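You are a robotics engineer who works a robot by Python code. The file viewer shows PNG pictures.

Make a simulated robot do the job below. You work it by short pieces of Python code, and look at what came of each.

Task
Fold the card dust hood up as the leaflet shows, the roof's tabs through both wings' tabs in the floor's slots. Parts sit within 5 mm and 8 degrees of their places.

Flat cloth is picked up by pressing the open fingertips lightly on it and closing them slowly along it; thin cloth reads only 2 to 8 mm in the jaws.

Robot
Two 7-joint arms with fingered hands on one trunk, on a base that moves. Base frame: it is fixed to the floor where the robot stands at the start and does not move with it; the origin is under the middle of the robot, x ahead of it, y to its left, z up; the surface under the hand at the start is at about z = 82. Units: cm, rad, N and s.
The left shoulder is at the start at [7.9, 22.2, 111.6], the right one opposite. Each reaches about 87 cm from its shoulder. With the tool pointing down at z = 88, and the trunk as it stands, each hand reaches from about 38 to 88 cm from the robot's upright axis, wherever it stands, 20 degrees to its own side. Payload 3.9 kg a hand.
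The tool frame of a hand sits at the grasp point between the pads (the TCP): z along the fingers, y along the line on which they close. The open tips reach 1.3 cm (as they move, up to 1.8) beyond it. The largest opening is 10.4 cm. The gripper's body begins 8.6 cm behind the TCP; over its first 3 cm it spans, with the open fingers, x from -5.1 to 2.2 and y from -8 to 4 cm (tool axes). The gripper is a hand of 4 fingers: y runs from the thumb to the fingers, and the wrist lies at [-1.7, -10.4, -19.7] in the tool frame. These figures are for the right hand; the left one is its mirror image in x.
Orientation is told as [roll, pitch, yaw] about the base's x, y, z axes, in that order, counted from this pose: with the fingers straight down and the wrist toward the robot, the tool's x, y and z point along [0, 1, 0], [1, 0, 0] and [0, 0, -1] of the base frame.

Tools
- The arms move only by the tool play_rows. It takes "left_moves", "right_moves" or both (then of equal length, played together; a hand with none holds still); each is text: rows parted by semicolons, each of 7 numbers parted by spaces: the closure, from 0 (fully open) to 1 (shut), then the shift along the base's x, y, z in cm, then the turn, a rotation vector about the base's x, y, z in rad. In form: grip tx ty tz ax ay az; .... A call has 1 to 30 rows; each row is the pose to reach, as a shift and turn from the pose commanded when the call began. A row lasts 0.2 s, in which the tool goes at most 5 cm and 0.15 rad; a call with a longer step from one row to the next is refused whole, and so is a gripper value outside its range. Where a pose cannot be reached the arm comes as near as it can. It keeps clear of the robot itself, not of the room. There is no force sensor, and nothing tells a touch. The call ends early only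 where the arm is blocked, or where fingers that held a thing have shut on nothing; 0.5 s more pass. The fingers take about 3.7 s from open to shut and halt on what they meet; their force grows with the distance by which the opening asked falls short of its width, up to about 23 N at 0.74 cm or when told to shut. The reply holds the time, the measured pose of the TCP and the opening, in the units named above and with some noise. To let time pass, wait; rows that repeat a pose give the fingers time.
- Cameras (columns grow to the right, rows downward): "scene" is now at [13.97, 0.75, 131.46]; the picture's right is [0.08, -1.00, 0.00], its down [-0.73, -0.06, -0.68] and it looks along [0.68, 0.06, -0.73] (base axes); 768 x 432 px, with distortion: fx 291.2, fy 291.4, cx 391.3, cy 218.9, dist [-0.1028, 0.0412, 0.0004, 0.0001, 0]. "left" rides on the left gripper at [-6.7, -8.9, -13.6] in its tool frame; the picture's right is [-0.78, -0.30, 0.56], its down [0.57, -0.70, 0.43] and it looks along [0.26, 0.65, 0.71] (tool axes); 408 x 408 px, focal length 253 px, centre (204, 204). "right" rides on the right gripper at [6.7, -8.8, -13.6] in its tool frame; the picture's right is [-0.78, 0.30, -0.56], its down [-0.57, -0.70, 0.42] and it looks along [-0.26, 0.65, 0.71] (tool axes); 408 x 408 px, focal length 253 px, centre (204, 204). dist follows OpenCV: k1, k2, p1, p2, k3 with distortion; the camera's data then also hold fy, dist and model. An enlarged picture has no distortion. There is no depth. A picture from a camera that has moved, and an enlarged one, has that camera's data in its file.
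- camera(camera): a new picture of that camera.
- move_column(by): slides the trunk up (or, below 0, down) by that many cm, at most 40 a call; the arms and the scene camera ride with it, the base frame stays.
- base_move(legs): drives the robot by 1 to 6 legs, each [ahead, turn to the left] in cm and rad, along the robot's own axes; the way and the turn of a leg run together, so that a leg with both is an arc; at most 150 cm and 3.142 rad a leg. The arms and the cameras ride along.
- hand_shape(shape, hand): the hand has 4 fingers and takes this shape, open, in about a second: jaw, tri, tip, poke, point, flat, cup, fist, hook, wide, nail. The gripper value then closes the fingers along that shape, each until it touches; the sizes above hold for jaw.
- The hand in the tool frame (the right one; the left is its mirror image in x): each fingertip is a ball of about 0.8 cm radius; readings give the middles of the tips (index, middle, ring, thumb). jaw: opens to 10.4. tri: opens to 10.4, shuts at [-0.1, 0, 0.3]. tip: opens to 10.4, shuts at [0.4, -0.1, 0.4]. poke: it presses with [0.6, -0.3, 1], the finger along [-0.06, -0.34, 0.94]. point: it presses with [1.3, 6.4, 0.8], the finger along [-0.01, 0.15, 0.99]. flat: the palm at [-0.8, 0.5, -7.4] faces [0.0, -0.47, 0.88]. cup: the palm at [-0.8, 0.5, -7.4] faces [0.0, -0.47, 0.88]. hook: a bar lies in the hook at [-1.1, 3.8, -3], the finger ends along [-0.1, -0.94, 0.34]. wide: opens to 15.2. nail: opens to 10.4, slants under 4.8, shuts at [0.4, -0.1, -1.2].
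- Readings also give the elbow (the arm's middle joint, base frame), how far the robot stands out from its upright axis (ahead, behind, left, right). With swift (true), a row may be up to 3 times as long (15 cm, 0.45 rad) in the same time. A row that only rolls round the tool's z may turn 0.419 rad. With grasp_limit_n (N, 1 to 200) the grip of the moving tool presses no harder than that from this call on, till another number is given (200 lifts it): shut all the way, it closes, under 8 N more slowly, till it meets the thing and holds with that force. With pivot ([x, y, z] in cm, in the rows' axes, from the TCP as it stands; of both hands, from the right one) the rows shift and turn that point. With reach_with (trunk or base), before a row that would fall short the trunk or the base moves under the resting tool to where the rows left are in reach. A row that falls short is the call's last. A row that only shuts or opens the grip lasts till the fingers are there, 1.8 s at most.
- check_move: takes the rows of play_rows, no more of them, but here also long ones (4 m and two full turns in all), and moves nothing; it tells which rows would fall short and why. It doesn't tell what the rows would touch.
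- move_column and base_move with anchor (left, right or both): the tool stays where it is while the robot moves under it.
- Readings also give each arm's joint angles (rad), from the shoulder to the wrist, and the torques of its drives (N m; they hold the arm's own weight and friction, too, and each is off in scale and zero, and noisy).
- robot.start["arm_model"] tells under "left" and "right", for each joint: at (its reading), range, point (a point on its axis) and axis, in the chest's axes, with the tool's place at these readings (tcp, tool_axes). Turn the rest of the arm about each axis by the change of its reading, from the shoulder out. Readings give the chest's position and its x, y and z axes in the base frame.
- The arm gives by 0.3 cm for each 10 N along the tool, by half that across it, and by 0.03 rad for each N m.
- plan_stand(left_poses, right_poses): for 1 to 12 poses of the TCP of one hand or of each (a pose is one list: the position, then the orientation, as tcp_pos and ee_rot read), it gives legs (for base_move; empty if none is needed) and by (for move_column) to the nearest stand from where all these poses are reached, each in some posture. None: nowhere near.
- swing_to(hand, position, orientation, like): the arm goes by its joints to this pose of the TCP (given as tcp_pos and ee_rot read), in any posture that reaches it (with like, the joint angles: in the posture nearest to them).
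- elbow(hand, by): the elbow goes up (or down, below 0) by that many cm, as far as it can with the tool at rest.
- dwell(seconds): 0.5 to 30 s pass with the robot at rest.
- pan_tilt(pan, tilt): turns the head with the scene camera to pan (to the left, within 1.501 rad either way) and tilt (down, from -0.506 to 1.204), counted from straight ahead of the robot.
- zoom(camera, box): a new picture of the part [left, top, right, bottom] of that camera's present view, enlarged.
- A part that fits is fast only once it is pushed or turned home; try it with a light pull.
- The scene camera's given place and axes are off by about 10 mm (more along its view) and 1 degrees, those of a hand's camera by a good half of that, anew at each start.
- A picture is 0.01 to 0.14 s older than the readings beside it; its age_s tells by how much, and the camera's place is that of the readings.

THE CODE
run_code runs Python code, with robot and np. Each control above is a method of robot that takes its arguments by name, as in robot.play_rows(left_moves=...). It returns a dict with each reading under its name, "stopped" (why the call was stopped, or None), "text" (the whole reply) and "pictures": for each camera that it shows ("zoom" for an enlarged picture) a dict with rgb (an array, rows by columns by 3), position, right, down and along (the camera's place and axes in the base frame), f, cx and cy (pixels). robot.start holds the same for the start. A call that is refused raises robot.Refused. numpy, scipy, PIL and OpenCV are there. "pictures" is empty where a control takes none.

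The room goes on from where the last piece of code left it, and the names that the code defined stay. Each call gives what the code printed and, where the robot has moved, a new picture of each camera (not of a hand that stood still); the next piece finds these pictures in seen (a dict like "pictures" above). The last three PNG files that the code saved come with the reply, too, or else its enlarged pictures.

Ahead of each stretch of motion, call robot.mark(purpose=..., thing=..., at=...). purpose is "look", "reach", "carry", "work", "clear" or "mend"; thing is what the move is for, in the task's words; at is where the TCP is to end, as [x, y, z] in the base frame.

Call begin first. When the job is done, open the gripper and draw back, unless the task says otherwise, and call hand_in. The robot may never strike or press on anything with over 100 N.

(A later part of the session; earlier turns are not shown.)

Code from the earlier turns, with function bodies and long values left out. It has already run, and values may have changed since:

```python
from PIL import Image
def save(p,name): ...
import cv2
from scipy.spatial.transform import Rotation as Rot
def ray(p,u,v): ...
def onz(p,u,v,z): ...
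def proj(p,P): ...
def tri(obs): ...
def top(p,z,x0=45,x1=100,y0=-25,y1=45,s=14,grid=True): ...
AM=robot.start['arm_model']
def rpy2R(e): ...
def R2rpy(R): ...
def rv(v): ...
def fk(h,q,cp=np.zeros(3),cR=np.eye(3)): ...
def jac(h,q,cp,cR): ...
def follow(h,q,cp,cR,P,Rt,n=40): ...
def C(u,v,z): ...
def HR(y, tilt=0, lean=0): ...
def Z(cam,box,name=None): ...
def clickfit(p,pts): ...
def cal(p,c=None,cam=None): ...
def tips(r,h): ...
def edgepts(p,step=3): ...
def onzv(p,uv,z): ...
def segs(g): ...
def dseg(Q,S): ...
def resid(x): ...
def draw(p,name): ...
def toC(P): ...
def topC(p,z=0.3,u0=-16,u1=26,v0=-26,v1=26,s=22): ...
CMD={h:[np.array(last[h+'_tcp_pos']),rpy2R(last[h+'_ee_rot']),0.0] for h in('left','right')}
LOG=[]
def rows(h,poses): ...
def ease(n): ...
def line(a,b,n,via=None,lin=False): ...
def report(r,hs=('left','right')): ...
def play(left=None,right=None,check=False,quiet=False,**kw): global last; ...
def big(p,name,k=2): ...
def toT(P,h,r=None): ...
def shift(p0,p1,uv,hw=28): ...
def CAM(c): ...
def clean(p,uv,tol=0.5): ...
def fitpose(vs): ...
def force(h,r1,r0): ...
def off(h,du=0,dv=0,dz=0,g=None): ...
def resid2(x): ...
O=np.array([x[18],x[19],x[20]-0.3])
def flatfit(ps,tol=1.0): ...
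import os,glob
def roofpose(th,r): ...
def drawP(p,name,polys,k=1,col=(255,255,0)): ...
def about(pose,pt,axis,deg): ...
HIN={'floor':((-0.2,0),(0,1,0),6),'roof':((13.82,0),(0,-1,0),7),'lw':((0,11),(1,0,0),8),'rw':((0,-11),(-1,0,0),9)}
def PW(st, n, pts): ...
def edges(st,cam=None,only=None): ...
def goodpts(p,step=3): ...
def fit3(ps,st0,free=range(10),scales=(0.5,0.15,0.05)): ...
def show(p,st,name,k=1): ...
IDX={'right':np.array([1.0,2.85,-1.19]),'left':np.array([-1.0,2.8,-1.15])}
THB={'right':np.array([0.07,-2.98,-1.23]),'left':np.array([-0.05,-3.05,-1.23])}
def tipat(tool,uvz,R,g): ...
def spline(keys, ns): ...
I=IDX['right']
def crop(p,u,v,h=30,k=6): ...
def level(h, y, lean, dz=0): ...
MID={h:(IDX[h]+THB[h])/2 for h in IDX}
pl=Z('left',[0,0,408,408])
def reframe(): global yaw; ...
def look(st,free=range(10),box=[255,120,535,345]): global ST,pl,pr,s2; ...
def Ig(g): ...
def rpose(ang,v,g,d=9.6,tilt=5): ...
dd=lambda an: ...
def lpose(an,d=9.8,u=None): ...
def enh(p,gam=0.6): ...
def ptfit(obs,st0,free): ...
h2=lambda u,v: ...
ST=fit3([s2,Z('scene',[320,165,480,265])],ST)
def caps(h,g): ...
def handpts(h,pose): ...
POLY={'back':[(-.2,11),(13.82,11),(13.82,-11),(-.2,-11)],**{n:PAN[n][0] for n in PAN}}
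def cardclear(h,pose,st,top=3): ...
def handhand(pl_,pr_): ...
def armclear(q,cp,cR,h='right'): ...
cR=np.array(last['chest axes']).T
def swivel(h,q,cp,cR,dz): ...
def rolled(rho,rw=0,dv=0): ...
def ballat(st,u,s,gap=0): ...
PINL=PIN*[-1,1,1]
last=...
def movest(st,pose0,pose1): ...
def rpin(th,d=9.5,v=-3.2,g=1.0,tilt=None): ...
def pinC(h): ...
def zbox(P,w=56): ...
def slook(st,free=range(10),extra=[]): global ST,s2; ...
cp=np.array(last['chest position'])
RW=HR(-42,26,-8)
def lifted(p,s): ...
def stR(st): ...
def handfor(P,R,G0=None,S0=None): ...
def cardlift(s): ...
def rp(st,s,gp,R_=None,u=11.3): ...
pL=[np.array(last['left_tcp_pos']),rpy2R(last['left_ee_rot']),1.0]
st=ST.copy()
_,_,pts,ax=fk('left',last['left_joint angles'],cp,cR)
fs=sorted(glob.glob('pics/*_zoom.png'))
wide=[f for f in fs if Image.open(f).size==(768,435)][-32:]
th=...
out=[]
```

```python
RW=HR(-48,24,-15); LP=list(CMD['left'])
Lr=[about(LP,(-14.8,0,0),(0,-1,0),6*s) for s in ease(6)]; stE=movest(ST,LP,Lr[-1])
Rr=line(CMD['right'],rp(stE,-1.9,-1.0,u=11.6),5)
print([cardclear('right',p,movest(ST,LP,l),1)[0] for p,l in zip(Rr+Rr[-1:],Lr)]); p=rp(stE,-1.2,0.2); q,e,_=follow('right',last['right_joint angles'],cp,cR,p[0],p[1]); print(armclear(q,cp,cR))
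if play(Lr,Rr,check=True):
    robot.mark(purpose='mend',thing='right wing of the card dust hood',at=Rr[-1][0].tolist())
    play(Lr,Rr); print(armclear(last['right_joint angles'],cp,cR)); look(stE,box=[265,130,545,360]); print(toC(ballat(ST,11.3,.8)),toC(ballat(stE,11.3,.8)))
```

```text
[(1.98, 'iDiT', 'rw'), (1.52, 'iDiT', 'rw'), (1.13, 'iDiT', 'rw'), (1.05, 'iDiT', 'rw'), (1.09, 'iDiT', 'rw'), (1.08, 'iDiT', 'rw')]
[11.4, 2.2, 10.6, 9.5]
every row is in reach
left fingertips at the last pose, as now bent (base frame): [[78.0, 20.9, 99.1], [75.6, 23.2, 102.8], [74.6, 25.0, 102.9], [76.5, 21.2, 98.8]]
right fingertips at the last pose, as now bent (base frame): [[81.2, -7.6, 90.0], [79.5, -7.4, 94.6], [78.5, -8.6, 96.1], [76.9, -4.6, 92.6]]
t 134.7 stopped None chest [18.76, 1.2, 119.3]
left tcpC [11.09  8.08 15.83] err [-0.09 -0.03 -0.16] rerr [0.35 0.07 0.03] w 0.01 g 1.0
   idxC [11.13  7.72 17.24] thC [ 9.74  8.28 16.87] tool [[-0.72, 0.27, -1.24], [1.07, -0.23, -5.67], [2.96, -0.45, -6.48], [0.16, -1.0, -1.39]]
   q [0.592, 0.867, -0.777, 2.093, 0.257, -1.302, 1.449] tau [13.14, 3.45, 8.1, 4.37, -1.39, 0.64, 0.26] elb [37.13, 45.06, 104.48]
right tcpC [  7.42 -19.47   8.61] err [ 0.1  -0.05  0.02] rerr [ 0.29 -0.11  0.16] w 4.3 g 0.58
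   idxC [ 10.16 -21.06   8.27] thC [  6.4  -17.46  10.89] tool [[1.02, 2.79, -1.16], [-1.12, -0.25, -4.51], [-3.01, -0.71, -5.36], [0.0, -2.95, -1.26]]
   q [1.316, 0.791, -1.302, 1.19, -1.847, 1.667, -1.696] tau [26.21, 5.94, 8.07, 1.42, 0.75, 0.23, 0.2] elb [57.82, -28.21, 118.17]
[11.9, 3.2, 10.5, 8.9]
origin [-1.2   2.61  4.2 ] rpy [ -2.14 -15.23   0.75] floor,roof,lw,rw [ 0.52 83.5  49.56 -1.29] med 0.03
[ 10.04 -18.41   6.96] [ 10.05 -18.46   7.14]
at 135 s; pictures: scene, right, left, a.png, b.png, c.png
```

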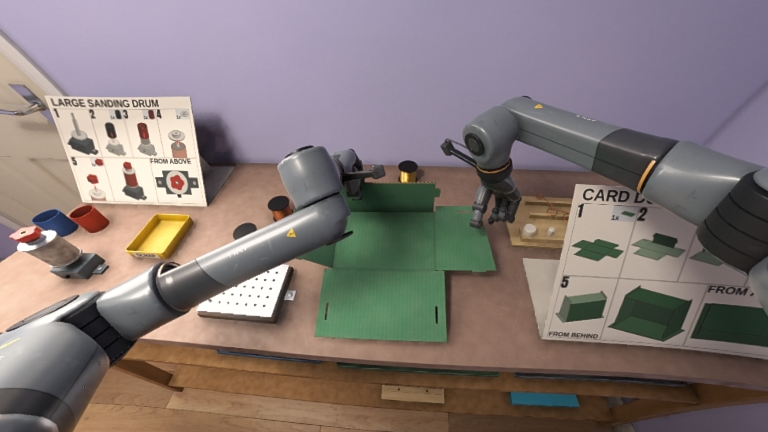

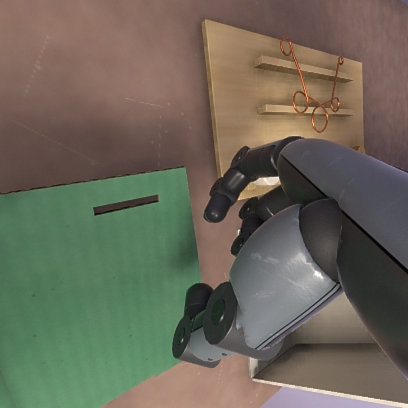

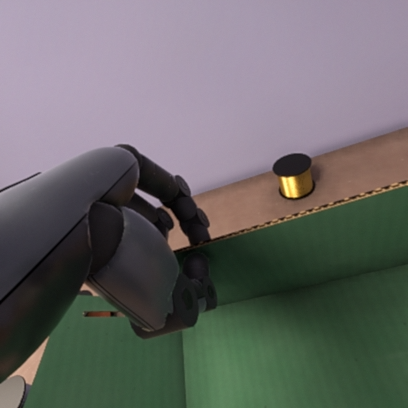

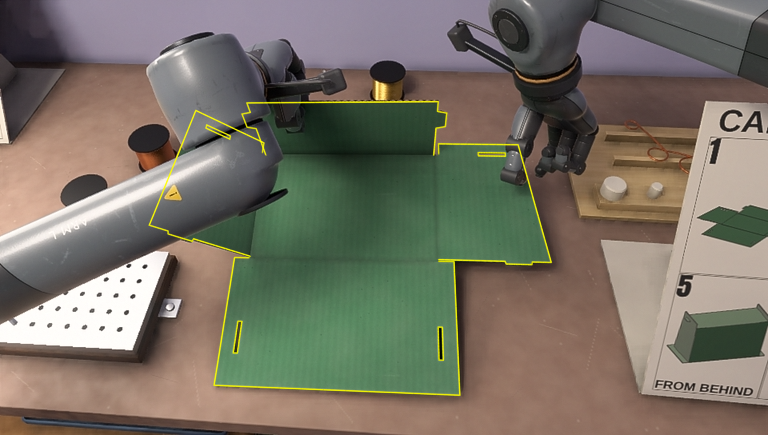

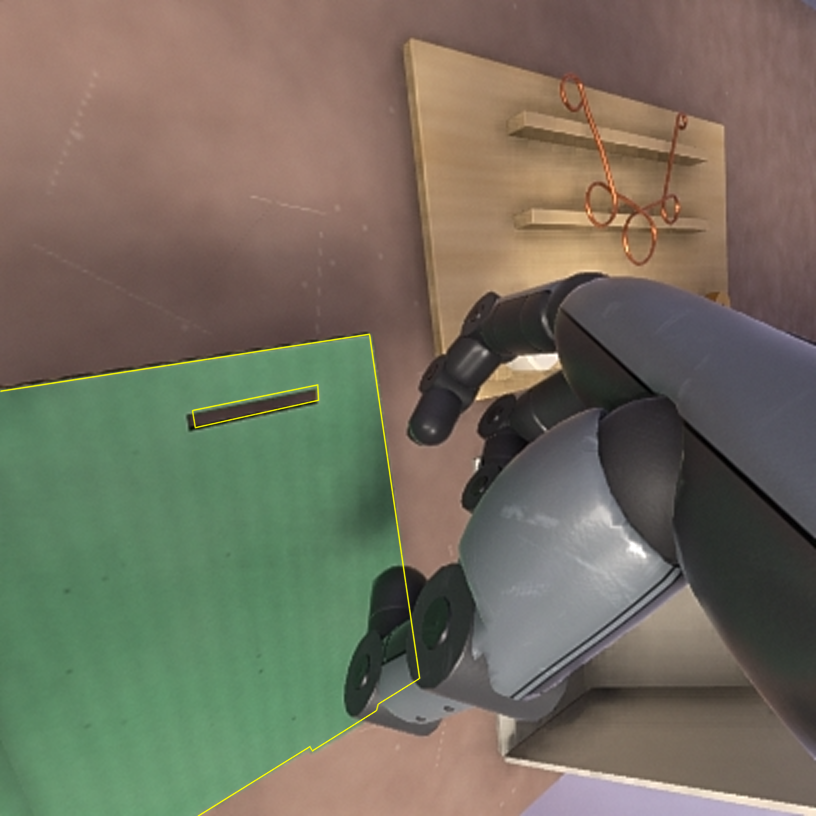

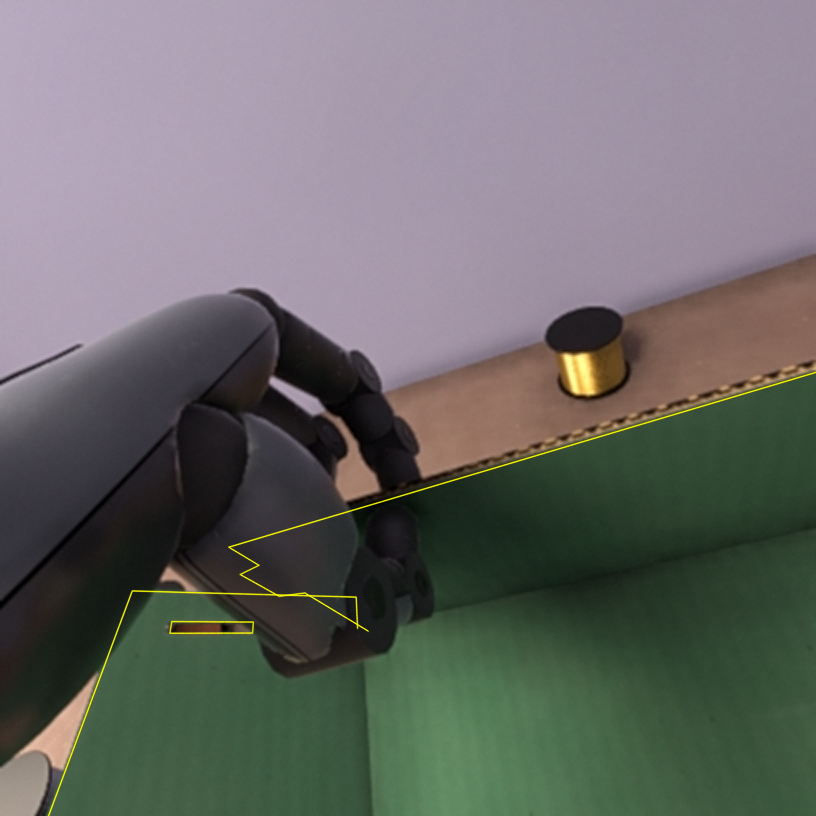

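```python
Rr=spline([CMD['right'],rp(ST,-1.2,0.2,u=11.6),rp(ST,1.0,0.12)],[3,4])
print([cardclear('right',p,ST,2) for p in Rr[-1:]])
robot.mark(purpose='reach',thing='right wing of the card dust hood',at=Rr[-1][0].tolist())
play(right=Rr); print(armclear(last['right_joint angles'],cp,cR)); look(ST,box=[265,130,545,360]); print(toC(ballat(ST,11.3,1.0))); Z('scene',zbox(ballat(ST,11.3,.8),90),'c.png')
```

```text
[[(0.11, 'iDiT', 'rw'), (0.24, 'iPiD', 'rw')]]
t 136.3 stopped None chest [18.76, 1.21, 119.3]
right tcpC [  7.48 -16.43   7.27] err [0.18 0.12 0.1 ] rerr [ 0.29 -0.11  0.16] w 4.3 g 0.58
   idxC [ 10.22 -18.02   6.93] thC [  6.46 -14.41   9.55] tool [[1.02, 2.79, -1.16], [-1.12, -0.25, -4.51], [-3.01, -0.71, -5.36], [0.0, -2.95, -1.26]]
   q [1.319, 0.705, -1.312, 1.138, -1.857, 1.66, -1.66] tau [27.45, 6.13, 8.06, 1.31, 0.74, 0.32, 0.15] elb [58.38, -25.9, 117.5]
[10.6, 2.6, 12.3, 11.5]
origin [-1.15  2.62  4.1 ] rpy [ -2.15 -15.69   0.88] floor,roof,lw,rw [ 1.2  83.32 51.27 -1.92] med 0.04
[ 10.14 -18.16   6.84]
at 136 s; pictures: scene, right, a.png, b.png, c.png
```

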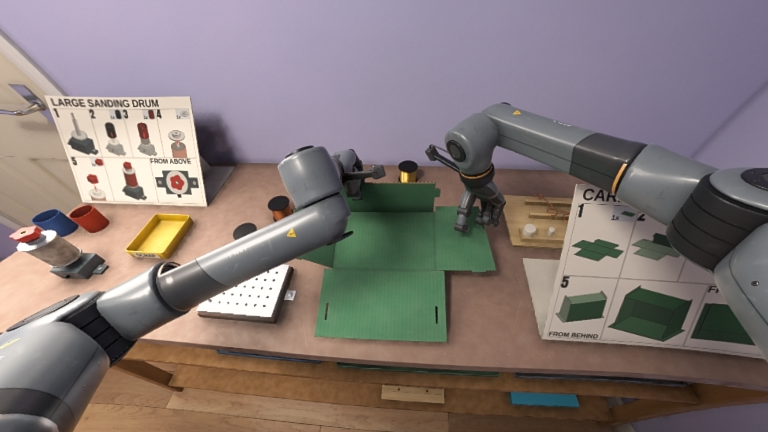

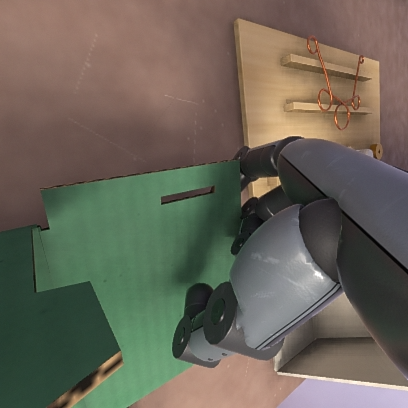

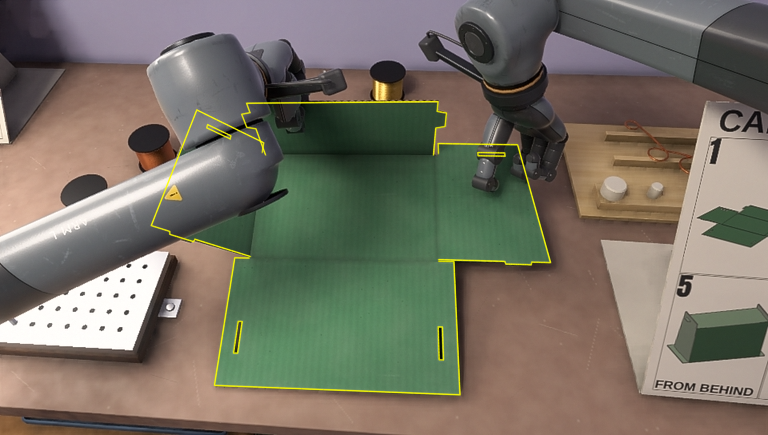

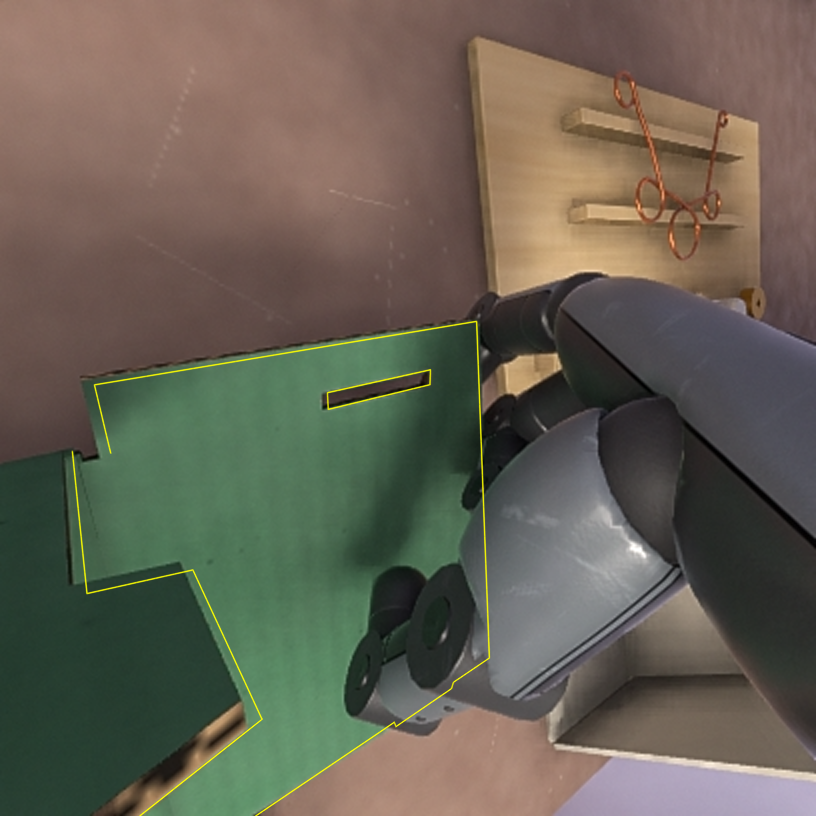

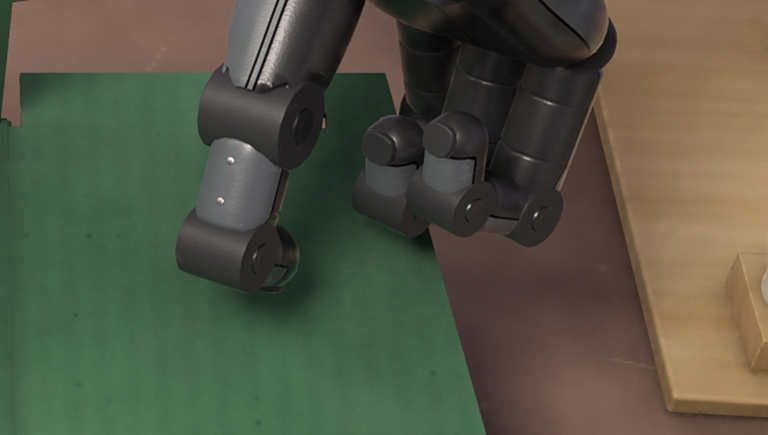

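```python
ST[6]=0.8; ST[9]=-1.2
corner=PW(ST,'floor',[(-14.2,12.76,0)])[0]; yaw=np.radians(ST[5]); O[:2]=(corner-rv([0,0,yaw])@[-14.2,12.76,0])[:2]; print(O,np.degrees(yaw))
LP=list(CMD['left']); Pn=LP[0]+LP[1]@(PINL+[0,-0.35,0]); Pb=(Pn-ST[:3])@stR(ST); print('pinch in back frame',Pb)
def cst(pitch,roll,w):
    p=about(about([C(0,0,0.04),rv([0,0,yaw]),1],(0,12.76,0),(-1,0,0),roll),(-14.2,0,0),(0,-1,0),pitch)
    return np.r_[p[0],Rot.from_matrix(p[1]).as_euler('xyz',degrees=True),0,84,50,w]
s0=cst(15.5,2.15,-1.2); dP=Pn-(s0[:3]+stR(s0)@Pb); dB=CMD['right'][0]+CMD['right'][1]@I-ballat(s0,11.3,0.95); print(dP,dB)
Rend=HR(12,4); Rmid=rv(rv([0,0,yaw])@[-np.radians(12.5),0,0])@Rend; RW2=HR(-45,29,-3)
def sl(Ra,Rb,s): return rv(Rot.from_matrix(Rb@Ra.T).as_rotvec()*s)@Ra
Lr=[];Rr=[];SS=[]
for t in ease(18)*2:
    if t<1: st=cst(15.5*(1-t),2.15+9.85*t,-1.2+4*t); RLh=sl(LP[1],Rmid,t); RRh=RW; k=1-t; pz=0
    else: t-=1; st=cst(0,12*(1-t),2.8+44*t); RLh=sl(Rmid,Rend,t); RRh=sl(RW,RW2,t); k=0; pz=-0.35*t
    Lr.append([st[:3]+stR(st)@Pb+k*dP+[0,0,pz]-RLh@(PINL+[0,-0.35,0]),RLh,1.0]); Rr.append([ballat(st,11.3,0.95)+k*dB-RRh@I,RRh,.58]); SS.append(st)
q=last['right_joint angles']
for l,r,st in list(zip(Lr,Rr,SS))[2::3]:
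    q,e,_=follow('right',q,cp,cR,r[0],r[1],8); print(toC(r[0]+r[1]@I),cardclear('right',r,st,2),handhand(l,r)[0],min(armclear(q,cp,cR)))
if play(Lr,Rr,check=True):
    robot.mark(purpose='work',thing='right wing of the card dust hood',at=Rr[-1][0].tolist())
    play(Lr,Rr); print(armclear(last['right_joint angles'],cp,cR)); look(SS[-1],box=[265,130,545,360]); print(toC(ballat(ST,11.3,.95)))
```

```text
[67.15 14.2  81.72] 9.278937203690626
pinch in back frame [14.91  4.74  9.71]
[ 0.01 -0.01 -0.15] [ 0.    0.   -0.28]
[ 10.34 -20.99   6.83] [(0.22, 'iDiT', 'rw'), (0.23, 'mPmD', 'rw')] 10.9 2.5
[ 10.61 -20.83   6.83] [(0.12, 'iDiT', 'rw'), (0.23, 'mPmD', 'rw')] 10.5 2.5
[ 11.3  -20.36   6.78] [(-0.01, 'iDiT', 'rw'), (0.18, 'iPiD', 'rw')] 9.5 2.6
[ 11.3  -19.96   7.  ] [(-0.01, 'iDiT', 'rw'), (0.19, 'mPmD', 'rw')] 7.0 2.1
[ 11.3  -19.05   6.95] [(-0.0, 'iDiT', 'rw'), (0.27, 'mPmD', 'rw')] 5.0 1.7
[ 11.3  -18.54   6.86] [(-0.0, 'iDiT', 'rw'), (0.33, 'mPmD', 'rw')] 4.3 1.5
every row is in reach
left fingertips at the last pose, as now bent (base frame): [[81.7, 21.2, 91.0], [80.9, 22.8, 95.5], [80.1, 24.5, 96.2], [80.2, 21.5, 91.3]]
right fingertips at the last pose, as now bent (base frame): [[81.4, -2.2, 88.6], [79.4, -3.1, 93.1], [78.4, -4.6, 94.1], [76.8, 0.0, 91.5]]
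t 140.4 stopped None chest [18.75, 1.18, 119.31]
left tcpC [15.04  5.22  8.3 ] err [-0.03  0.    0.28] rerr [-0.18  0.   -0.01] w 0.01 g 1.0
   idxC [15.54  4.59  9.52] thC [14.18  4.94  9.7 ] tool [[-0.72, 0.27, -1.24], [1.07, -0.23, -5.67], [2.96, -0.45, -6.48], [-0.1, -1.0, -1.33]]
   q [0.838, 0.696, -0.923, 1.688, 0.538, -1.447, 1.248] tau [14.94, 3.28, 6.92, 3.39, -0.84, 0.14, 0.11] elb [43.94, 40.42, 106.26]
right tcpC [  8.4  -16.98   7.22] err [-0.04  0.08 -0.03] rerr [-0.02  0.06 -0.23] w 4.36 g 0.58
   idxC [ 11.22 -18.41   6.82] thC [  7.11 -15.49   9.75] tool [[1.02, 2.79, -1.16], [-1.12, -0.42, -4.66], [-3.01, -0.71, -5.36], [0.0, -2.95, -1.26]]
   q [1.246, 0.782, -1.237, 1.236, -1.813, 1.484, -1.686] tau [28.22, 5.19, 8.98, 2.1, 1.16, 0.03, 0.11] elb [57.72, -28.88, 116.52]
[11.2, 1.5, 9.8, 10.1]
origin [-0.5  -0.27  0.4 ] rpy [-0.88  0.52  0.21] floor,roof,lw,rw [ 0.07 81.12 48.86 43.52] med 0.026
[ 10.93 -19.03   6.96]
at 140 s; pictures: scene, right, left, a.png, b.png, c.png
```

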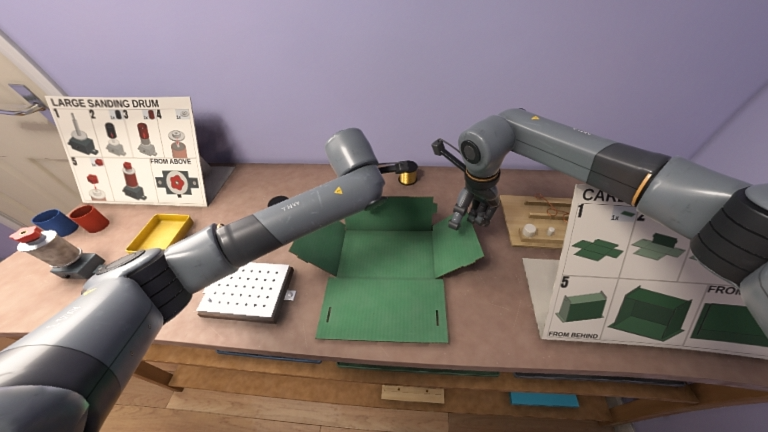

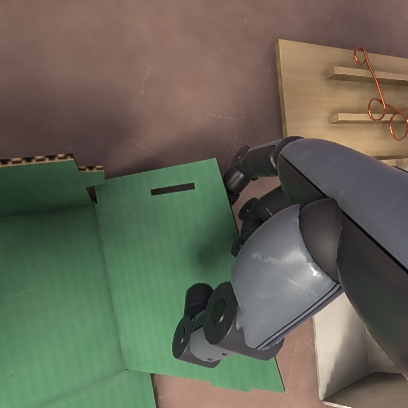

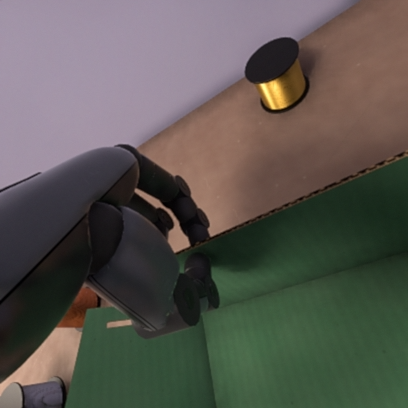

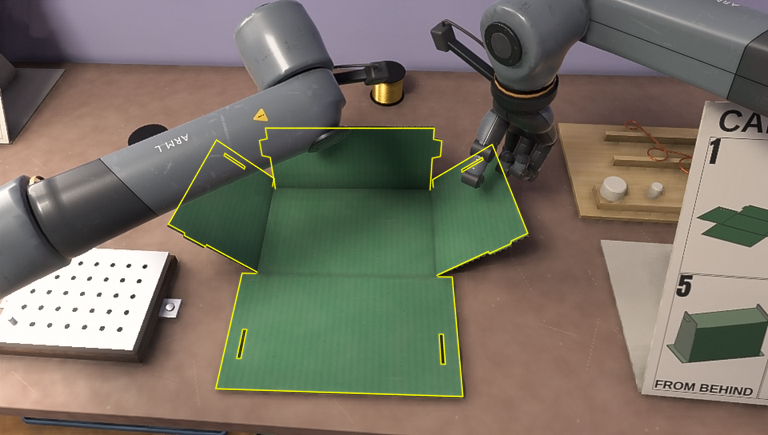

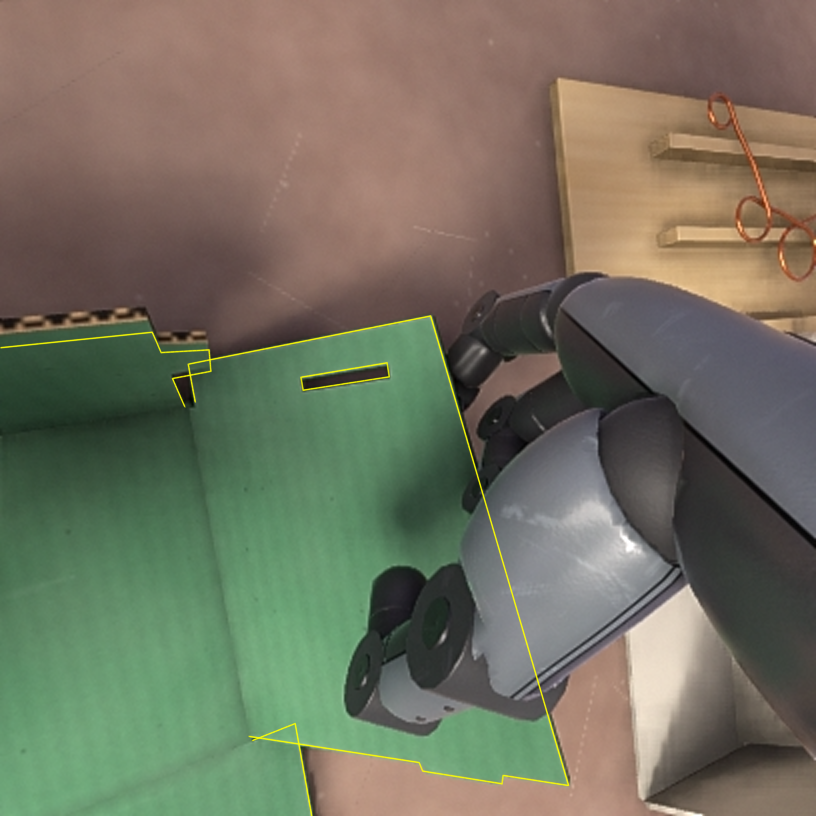

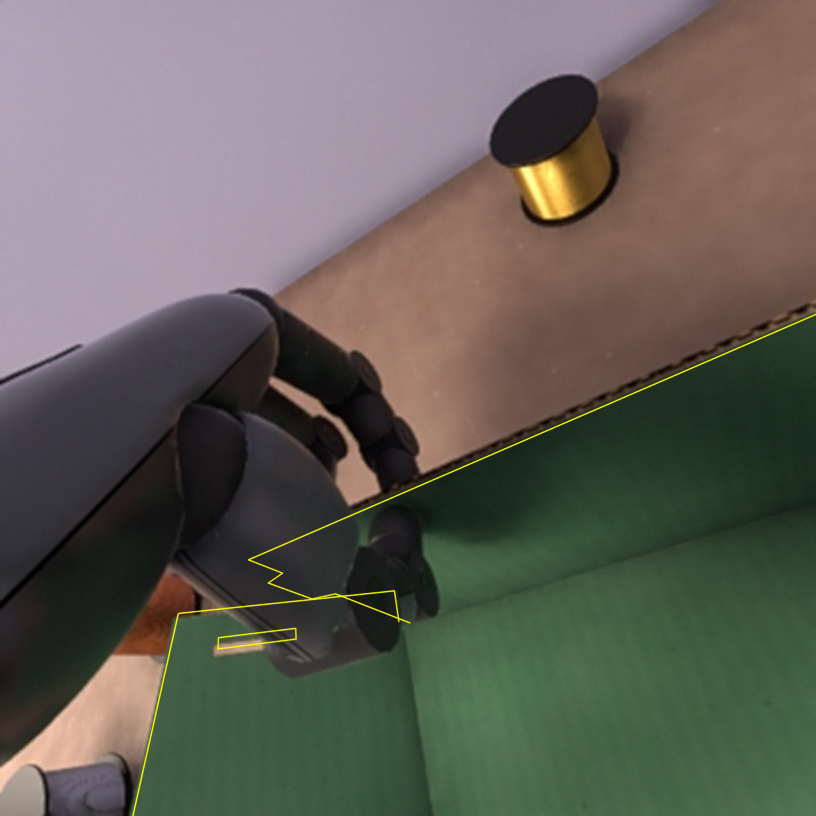

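```python
ST[2]=O[2]+0.1; ST[3:5]=0; ST[6]=0; reframe()
B=toC(CMD['right'][0]+CMD['right'][1]@I); a0=np.degrees(np.arctan2(B[2]-.3,-B[1]-11)); d0=np.hypot(B[2]-.3,B[1]+11); print(B,a0,d0)
def wpose(an,d=10.1,u=None,R_=None): a_=np.radians(an); return tipat(I,(B[0] if u is None else u,-11-d*np.cos(a_),.3+d*np.sin(a_)),RW2 if R_ is None else R_,0.58)
Rr=[wpose(a0+(71.5-a0)*s,d0+(10.1-d0)*s) for s in ease(9)]
print(handhand(CMD['left'],Rr[-1]),cardclear('right',Rr[-1],np.r_[ST[:9],77],3))
if handhand(CMD['left'],Rr[-1])[0]>1.5:
    robot.mark(purpose='work',thing='right wing of the card dust hood',at=Rr[-1][0].tolist())
    play(line(CMD['left'],off('left',dz=-0.25),3),Rr); st=ST.copy(); st[9]=77; slook(st)
    print(force('right',LOG[-1][0],LOG[-3][0]))
```

```text
[ 11.73 -18.32   6.86] 41.855193356350455 9.824713406123266
(2.6, 'KK', 'KK') [(0.02, 'iDiT', 'rw'), (0.98, 'mPmD', 'rw'), (1.01, 'iPiD', 'rw')]
t 142.5 stopped None chest [18.72, 1.16, 119.31]
left tcpC [15.61  5.35  8.25] err [ 0.02 -0.08  0.48] rerr [-0.18  0.   -0.01] w 0.01 g 1.0
   idxC [16.1   4.72  9.47] thC [14.74  5.07  9.65] tool [[-0.72, 0.27, -1.24], [1.07, -0.23, -5.67], [2.96, -0.45, -6.48], [-0.1, -1.0, -1.33]]
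   q [0.836, 0.695, -0.923, 1.684, 0.534, -1.442, 1.246] tau [12.87, 3.84, 6.23, 2.59, -0.53, -0.06, 0.09] elb [44.23, 40.34, 106.29]
right tcpC [  8.88 -12.75  10.34] err [ 0.01 -0.03  0.07] rerr [-0.02  0.06 -0.23] w 4.39 g 0.58
   idxC [ 11.72 -14.31   9.89] thC [  7.6  -11.25  12.87] tool [[0.95, 2.9, -1.16], [-1.04, -0.26, -4.58], [-3.01, -0.71, -5.36], [0.0, -2.95, -1.26]]
   q [1.316, 0.71, -1.227, 1.216, -1.798, 1.548, -1.628] tau [28.12, 3.94, 8.87, 1.59, 1.35, 0.1, 0.17] elb [58.43, -25.89, 117.39]
origin [-0.03  0.13  0.01] rpy [-0.01  0.08 -0.  ] floor,roof,lw,rw [ 0.76 79.05 49.17 74.63] med 0.018
[-0.56  2.77  0.65]
at 143 s; pictures: scene, right, b.png
```

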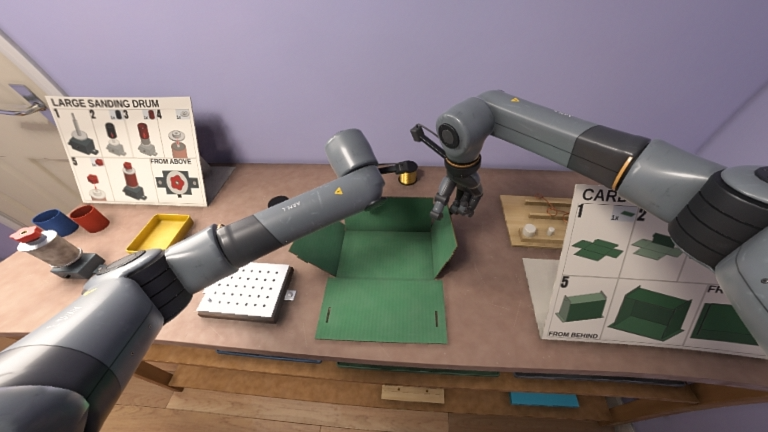

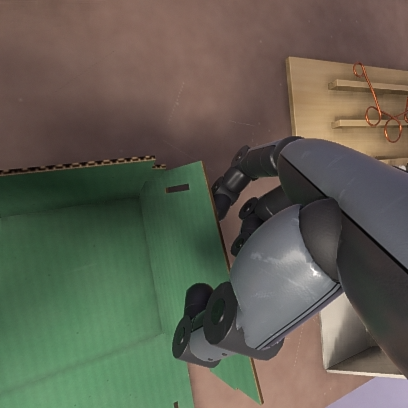

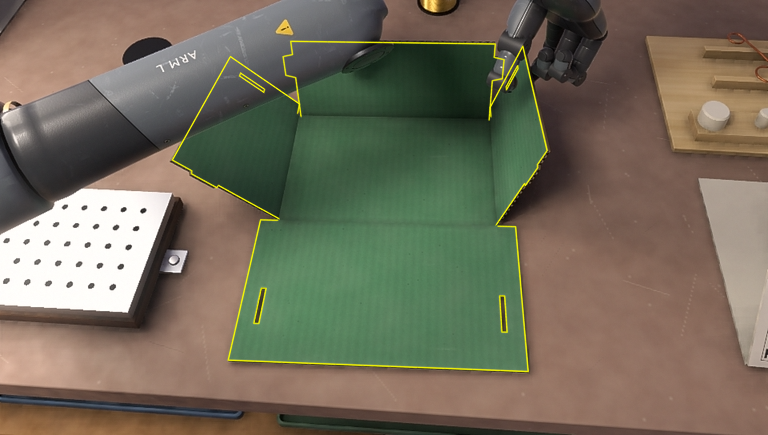

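```python
LP=list(CMD['left'])
Rr=spline([CMD['right'],wpose(50,10.4),wpose(47,12.8),wpose(62,16)],[5,3,3])
l1_=off('left',dz=0.55); Lr=[LP]*4+line(LP,l1_,2)+[about(l1_,(13.82,0,.2),(0,1,0),12.5*s) for s in ease(5)]
Lr.append([Lr[-1][0],Lr[-1][1],0.72])
q,e,_=follow('right',last['right_joint angles'],cp,cR,Rr[5][0],Rr[5][1]); print(armclear(q,cp,cR))
if play(Lr,Rr,check=True):
    robot.mark(purpose='clear',thing='right wing of the card dust hood',at=Rr[-1][0].tolist())
    play(Lr,Rr); st=ST.copy(); st[7]=65; st[9]=37; slook(st)
```

```text
[11.7, 2.7, 10.0, 9.7]
every row is in reach
left fingertips at the last pose, as now bent (base frame): [[83.6, 21.5, 90.5], [83.8, 23.3, 95.1], [83.1, 25.0, 95.9], [82.3, 21.6, 91.0]]
right fingertips at the last pose, as now bent (base frame): [[81.5, -2.5, 96.1], [79.4, -3.3, 100.7], [78.4, -4.8, 101.7], [76.8, -0.2, 99.1]]
t 146.2 stopped None chest [18.77, 1.21, 119.32]
left tcpC [17.09  5.4   7.88] err [-0.22 -0.02  0.13] rerr [ 0.11  0.15 -0.08] w 2.88 g 0.72
   idxC [19.61  4.95  8.39] thC [15.34  4.87  9.84] tool [[-0.92, 2.13, -1.2], [1.08, -0.25, -4.62], [3.04, -0.62, -5.43], [-0.09, -2.3, -1.38]]
   q [0.979, 0.595, -0.915, 1.414, 0.773, -1.513, 1.086] tau [17.97, 4.21, 7.73, 3.62, -1.08, 0.29, 0.17] elb [47.39, 37.28, 108.47]
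right tcpC [  9.15 -16.89  14.72] err [ 0.28  0.13 -0.1 ] rerr [-0.02  0.06  0.  ] w 4.35 g 0.58
   idxC [ 12.02 -18.33  14.36] thC [  7.86 -15.4   17.25] tool [[1.04, 2.81, -1.21], [-1.08, -0.22, -4.48], [-3.01, -0.71, -5.36], [0.0, -2.95, -1.26]]
   q [1.33, 0.838, -1.171, 1.285, -1.765, 1.613, -1.693] tau [26.44, 5.86, 8.6, 1.64, 0.94, 0.15, 0.17] elb [57.43, -29.4, 119.78]
origin [0.29 0.13 0.02] rpy [-0.14  0.2  -0.07] floor,roof,lw,rw [ 0.27 65.13 48.89 32.82] med 0.022
at 146 s; pictures: scene, right, left, b.png
```

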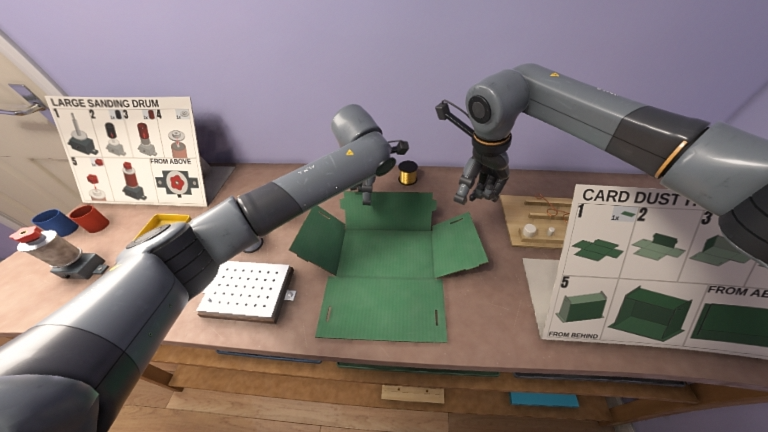

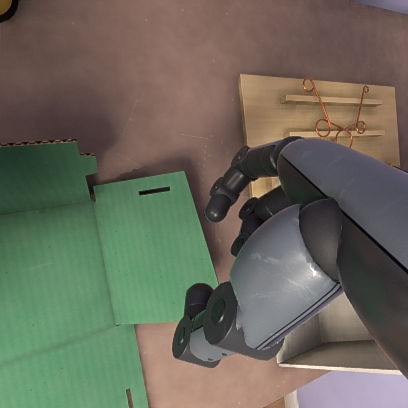

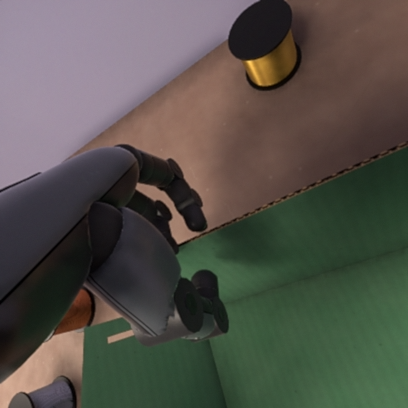

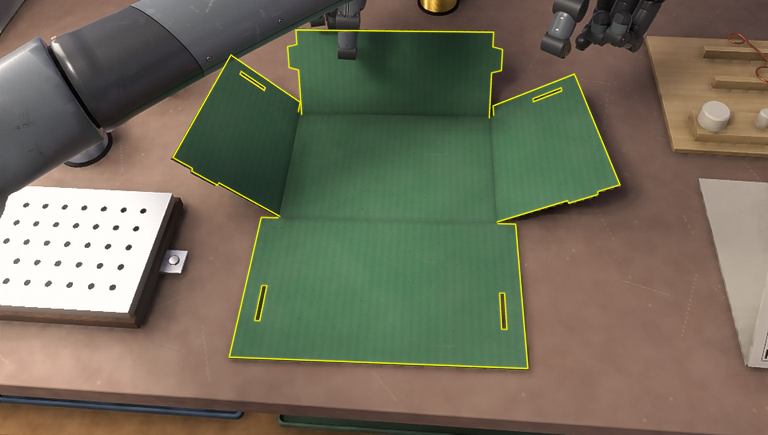

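```python
print(HIN); print(POLY); print(IDX,THB,MID)
look(ST,box=[265,130,545,360]); print(ST)
report(last)
```

```text
{'floor': ((-0.2, 0), (0, 1, 0), 6), 'roof': ((13.82, 0), (0, -1, 0), 7), 'lw': ((0, 11), (1, 0, 0), 8), 'rw': ((0, -11), (-1, 0, 0), 9)}
{'back': [(-0.2, 11), (13.82, 11), (13.82, -11), (-0.2, -11)], 'floor': [(-0.2, 11), (-0.2, 12.76), (-14.2, 12.76), (-14.2, -12.76), (-0.2, -12.76), (-0.2, -11)], 'roof': [(13.8, 10.8), (19.3, 10.8), (19.58, 11.86), (22.05, 11.86), (22.32, 10.8), (23.99, 10.8), (23.99, -10.8), (22.32, -10.8), (22.05, -11.86), (19.58, -11.86), (19.3, -10.8), (13.8, -10.8)], 'lw': [(0, 11), (0, 18.5), (-0.31, 18.58), (-0.31, 21.42), (0, 21.5), (0, 23.59), (15.28, 21.39), (15.28, 11.42), (13.8, 11.42)], 'rw': [(0, -11), (0, -18.5), (-0.31, -18.58), (-0.31, -21.42), (0, -21.5), (0, -23.59), (15.28, -21.39), (15.28, -11.42), (13.8, -11.42)]}
{'right': array([ 1.  ,  2.85, -1.19]), 'left': array([-0.98,  2.98, -1.2 ])} {'right': array([ 0.07, -2.98, -1.23]), 'left': array([-0.03, -3.25, -1.24])} {'right': array([ 0.54, -0.06, -1.21]), 'left': array([-0.51, -0.14, -1.22])}
origin [0.27 0.13 0.06] rpy [0.17 0.04 0.11] floor,roof,lw,rw [ 0.62 66.27 49.83 32.76] med 0.037
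[66.94 14.03 81.78  0.17  0.04  9.6   0.62 66.27 49.83 32.76]
t 146.2 stopped None chest [18.77, 1.21, 119.32]
left tcpC [17.09  5.4   7.88] err [-0.22 -0.02  0.13] rerr [ 0.11  0.15 -0.08] w 2.88 g 0.72
   idxC [19.61  4.95  8.39] thC [15.34  4.87  9.84] tool [[-0.92, 2.13, -1.2], [1.08, -0.25, -4.62], [3.04, -0.62, -5.43], [-0.09, -2.3, -1.38]]
   q [0.979, 0.595, -0.915, 1.414, 0.773, -1.513, 1.086] tau [17.97, 4.21, 7.73, 3.62, -1.08, 0.29, 0.17] elb [47.39, 37.28, 108.47]
right tcpC [  9.15 -16.89  14.72] err [ 0.28  0.13 -0.1 ] rerr [-0.02  0.06  0.  ] w 4.35 g 0.58
   idxC [ 12.02 -18.33  14.36] thC [  7.86 -15.4   17.25] tool [[1.04, 2.81, -1.21], [-1.08, -0.22, -4.48], [-3.01, -0.71, -5.36], [0.0, -2.95, -1.26]]
   q [1.33, 0.838, -1.171, 1.285, -1.765, 1.613, -1.693] tau [26.44, 5.86, 8.6, 1.64, 0.94, 0.15, 0.17] elb [57.43, -29.4, 119.78]
at 146 s; pictures: a.png, b.png, c.png
```

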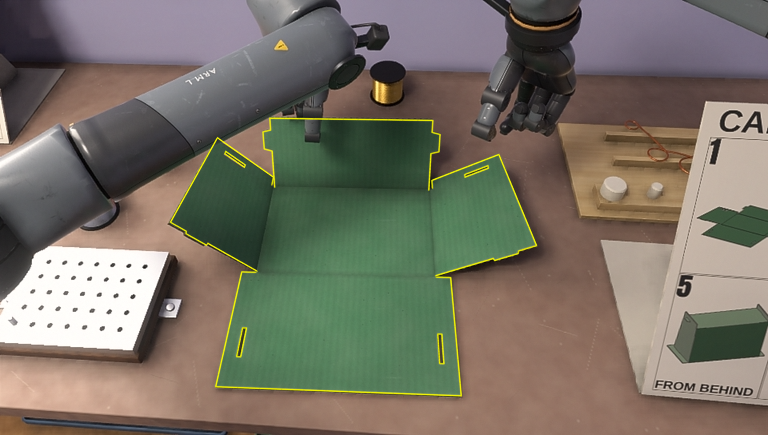

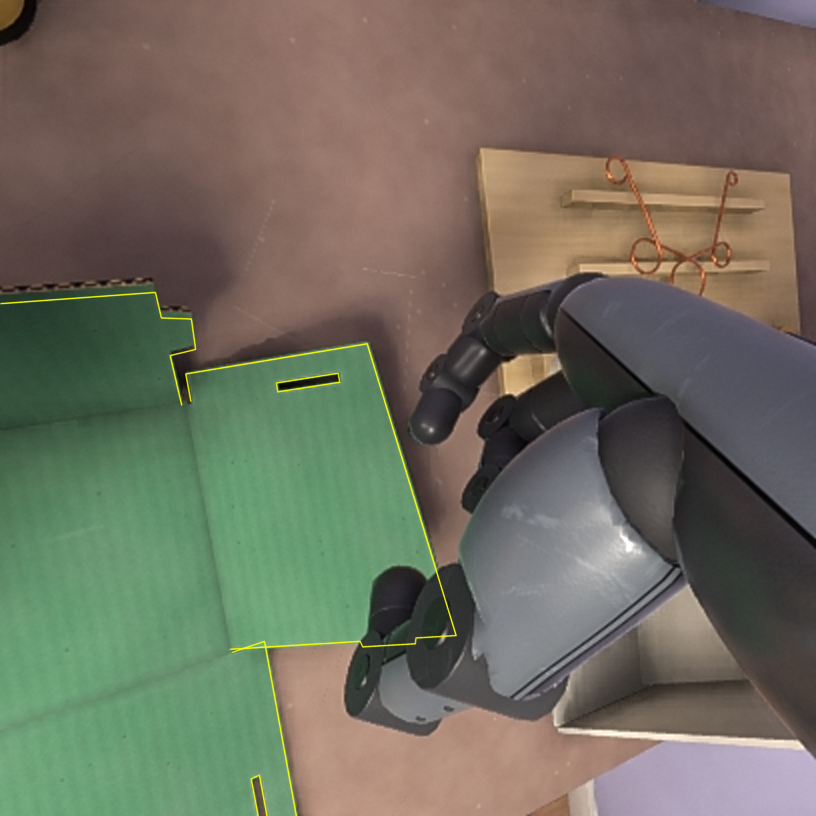

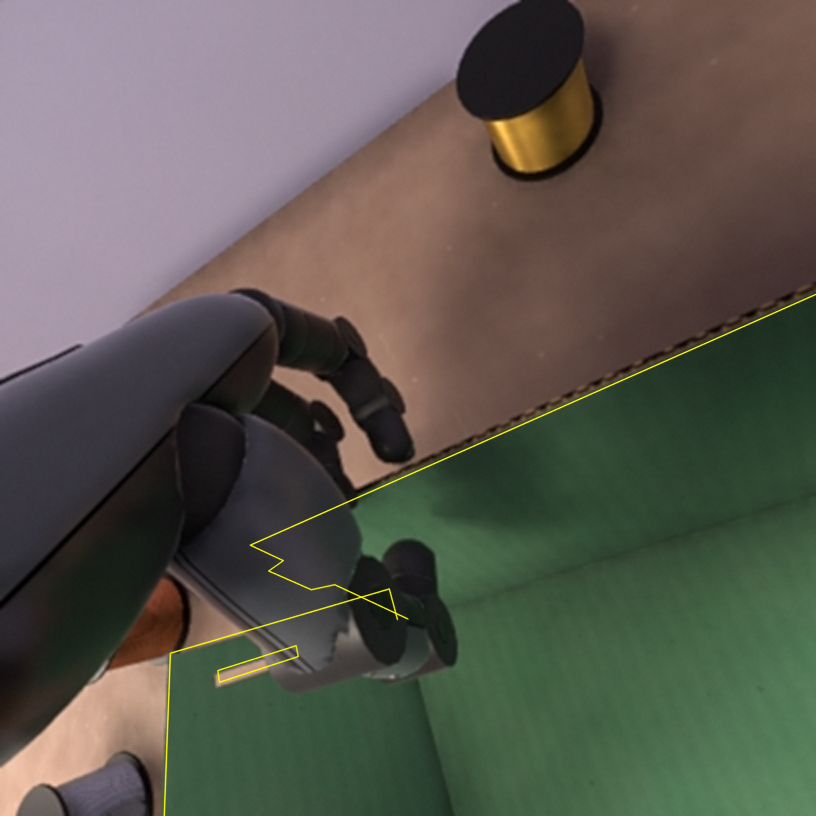

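```python
ST[2]=O[2]+.05; ST[3:5]=0; ST[6]=0; ST[5]=9.5; ST[7]=65.7; ST[8]=49.3; reframe()
print({h:AM[h]['range'] for h in AM})
cp=np.array(last['chest position']);cR=np.array(last['chest axes']).T
RL=HR(-88,-25); B=np.array([11.4,0,0])
q=last['left_joint angles']
for an in (40,60,84):
    p=lpose(an); q,e,pts=follow('left',q,cp,cR,p[0],p[1]); print(an,q.round(2),round(e,2),pts[3].round(0))
for back in (0,10):
  for lean in (0,):
    cp2=cp-back*cR[:,0]
    p0=tipat(PINL,(10,10.95,10.5),HR(-80,0),1); q2=q.copy()
    for th in (0,20,40,60,75,90):
        p=about(p0,(-.2,0,.16),(0,-1,0),th); q2,e,pts=follow('left',q2,cp2,cR,p[0],p[1]); print(back,th,toC(p[0]).round(1),q2.round(2),round(e,2),pts[3].round(0))
for i,(r,c) in enumerate(LOG[-45:]):
    print(i,r['time_s'],[ (toC(c[h][0]).round(1).tolist(),round(c[h][2],2)) for h in ('left','right')])
```

```text
{'left': [[-1.15192, 2.96706], [-0.40143, 2.56563], [-2.56563, 2.56563], [0.03491, 2.51327], [-2.86234, 2.86234], [-2.00713, 2.00713], [-3.00197, 3.00197]], 'right': [[-1.15192, 2.96706], [-0.40143, 2.56563], [-2.56563, 2.56563], [0.03491, 2.51327], [-2.86234, 2.86234], [-2.00713, 2.00713], [-3.00197, 3.00197]]}
40 [ 0.65  0.84 -0.41  1.22  2.02 -1.39 -1.37] 0.0 [ 39.  45. 106.]
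60 [ 0.66  0.84 -0.42  1.31  2.01 -1.34 -1.29] 0.0 [ 39.  45. 106.]
84 [ 0.68  0.82 -0.45  1.39  1.98 -1.28 -1.2 ] 0.0 [ 40.  45. 106.]
0 0 [10.4 11.   9.1] [ 0.76  0.96 -0.67  1.64  1.63 -1.22 -0.76] 0.0 [ 40.  47. 110.]
0 20 [ 6.7 11.  12.2] [ 0.48  1.19 -0.55  2.11  1.39 -0.9  -0.67] 0.0 [ 32.  51. 111.]
0 40 [ 2.2 11.  13.9] [ 0.05  1.3  -0.4   2.42  0.86 -0.59 -0.53] 0.0 [ 23.  52. 111.]
0 60 [-2.7 11.  13.9] [-0.42  1.03 -0.31  2.51  0.26 -0.36 -0.65] 0.74 [ 12.  47. 105.]
0 75 [-6.1 11.  12.7] [-0.67  0.8  -0.36  2.47 -0.   -0.03 -0.89] 0.0 [  5.  41. 103.]
0 90 [-9.2 11.  10.8] [-0.79  0.64 -0.42  2.3  -0.11  0.38 -1.13] 0.0 [  2.  36. 102.]
10 0 [10.4 11.   9.1] [ 1.06  0.67 -0.73  0.99  1.64 -1.31 -1.03] 0.0 [ 38.  38. 112.]
10 20 [ 6.7 11.  12.2] [ 0.75  0.97 -0.65  1.68  1.46 -0.99 -0.86] 0.0 [ 30.  45. 110.]
10 40 [ 2.2 11.  13.9] [ 0.42  1.13 -0.57  2.09  1.06 -0.66 -0.72] 0.0 [ 21.  49. 108.]
10 60 [-2.7 11.  13.9] [-0.01  1.   -0.43  2.27  0.49 -0.41 -0.72] 0.0 [ 12.  47. 103.]
10 75 [-6.1 11.  12.7] [-0.27  0.8  -0.41  2.27  0.2  -0.15 -0.9 ] 0.0 [ 5. 42. 99.]
10 90 [-9.2 11.  10.8] [-0.42  0.65 -0.43  2.15  0.06  0.22 -1.13] 0.0 [ 1. 38. 97.]
0 10.0 [([7.6, 3.4, 0.1], np.float64(0.58)), ([22.4, -9.4, 0.4], np.float64(0.58))]
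1 11.1 [([7.6, 3.4, -0.2], np.float64(0.58)), ([22.3, -9.4, 0.2], np.float64(0.58))]
2 12.3 [([7.6, 3.4, -0.2], np.float64(0.58)), ([21.6, -9.4, 0.2], np.float64(0.58))]
3 14.1 [([7.6, 3.4, -0.2], np.float64(0.58)), ([21.0, -9.4, 3.3], 0.58)]
4 19.4 [([9.1, 1.7, 0.5], np.float64(0.0)), ([21.9, -9.3, 0.2], np.float64(0.58))]
5 21.8 [([9.1, 1.7, 0.5], np.float64(0.0)), ([20.9, -9.3, 1.0], 0.58)]
6 25.7 [([9.1, 1.7, 0.5], np.float64(0.0)), ([14.4, -8.8, 9.3], 0.58)]
7 32.8 [([22.6, 7.7, 1.1], 0.55), ([14.4, -8.8, 9.3], 0.58)]
8 34.9 [([22.7, 7.6, -0.4], 1.0), ([14.4, -8.8, 9.3], 0.58)]
9 36.8 [([22.3, 7.7, 4.2], 1.0), ([14.4, -8.8, 9.3], 0.58)]
10 40.7 [([22.3, 7.7, 4.2], 1.0), ([19.3, -9.0, 3.3], 0.58)]
11 45.7 [([10.7, 2.2, 3.4], 0.55), ([19.3, -9.0, 3.3], 0.58)]
12 48.0 [([10.9, 2.2, -0.2], 0.55), ([18.1, -8.9, 3.3], 0.58)]
13 51.1 [([10.9, 2.2, -0.2], 0.55), ([12.6, -8.0, 8.2], 0.58)]
14 55.3 [([7.1, 4.9, -0.3], 0.55), ([16.9, -6.3, 6.6], 0.8)]
15 58.6 [([3.1, 8.2, -0.4], 0.55), ([16.8, -4.6, 3.9], 0.68)]
16 62.7 [([3.1, 8.2, -0.4], 0.55), ([5.7, -2.4, 8.1], 0.68)]
17 67.2 [([3.1, 8.2, -0.4], 0.55), ([9.7, -3.2, 8.3], 0.68)]
18 69.5 [([3.1, 8.2, -0.4], 0.55), ([11.2, -3.5, 8.3], 1.0)]
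19 73.9 [([12.2, 18.2, 7.9], 0.55), ([13.0, -6.5, 12.1], np.float64(1.0))]
20 75.9 [([13.4, 15.3, 5.4], np.float64(0.55)), ([12.8, -9.0, 12.1], np.float64(1.0))]
21 78.2 [([11.6, 11.6, 2.6], 0.55), ([12.8, -9.0, 12.1], np.float64(1.0))]
22 82.0 [([11.7, 11.4, 2.2], np.float64(0.55)), ([12.7, -9.0, 7.5], 1.0)]
23 85.5 [([11.2, 4.9, 9.5], 0.55), ([12.1, -8.9, 7.6], np.float64(1.0))]
24 87.3 [([11.2, 3.7, 9.9], 0.55), ([11.8, -8.9, 7.6], np.float64(1.0))]
25 89.0 [([11.0, 2.2, 10.1], 0.55), ([11.8, -8.9, 7.6], np.float64(1.0))]
26 91.0 [([11.1, 3.7, 9.9], 0.55), ([11.8, -8.9, 7.6], np.float64(1.0))]
27 94.4 [([11.1, 5.0, 9.0], 1.0), ([11.8, -8.9, 7.6], np.float64(1.0))]
28 96.5 [([11.1, 5.0, 9.0], 1.0), ([11.8, -8.9, 8.3], 0.58)]
29 102.4 [([13.2, 11.3, 8.1], 1.0), ([7.1, -21.0, 18.8], np.float64(0.58))]
30 107.4 [([13.2, 11.3, 8.1], 1.0), ([16.6, -7.9, 7.5], 1.0)]
31 110.4 [([12.9, 9.0, 9.0], 1.0), ([13.3, -7.5, 7.8], 1.0)]
32 112.3 [([12.7, 7.8, 9.1], 1.0), ([12.8, -7.4, 7.8], np.float64(1.0))]
33 113.9 [([12.5, 6.0, 9.1], np.float64(1.0)), ([12.8, -7.2, 7.8], np.float64(1.0))]
34 116.1 [([12.4, 6.4, 9.1], np.float64(1.0)), ([12.7, -7.8, 8.3], 0.7)]
35 118.3 [([12.4, 6.4, 9.1], 0.78), ([12.7, -7.8, 8.3], 0.7)]
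36 120.2 [([12.4, 6.4, 9.7], np.float64(0.78)), ([12.2, -11.7, 13.3], np.float64(0.58))]
37 127.9 [([13.6, 0.6, 8.4], 1.0), ([6.8, -24.6, 17.3], np.float64(0.58))]
38 130.1 [([13.6, 5.4, 13.2], np.float64(1.0)), ([6.8, -24.6, 17.3], np.float64(0.58))]
39 133.2 [([13.6, 5.4, 13.2], np.float64(1.0)), ([7.1, -20.6, 8.8], 0.58)]
40 134.7 [([12.1, 5.4, 16.0], np.float64(1.0)), ([7.7, -22.1, 8.6], np.float64(0.58))]
41 136.3 [([12.1, 5.4, 16.0], np.float64(1.0)), ([7.7, -19.2, 7.2], 0.58)]
42 140.4 [([15.3, 5.3, 8.0], 1.0), ([8.6, -17.0, 7.2], 0.58)]
43 142.5 [([15.3, 5.3, 7.8], np.float64(1.0)), ([8.6, -12.8, 10.3], 0.58)]
44 146.2 [([17.0, 5.3, 7.7], 0.72), ([8.6, -17.2, 14.8], 0.58)]
at 146 s; pictures: none, as the robot has not moved
```

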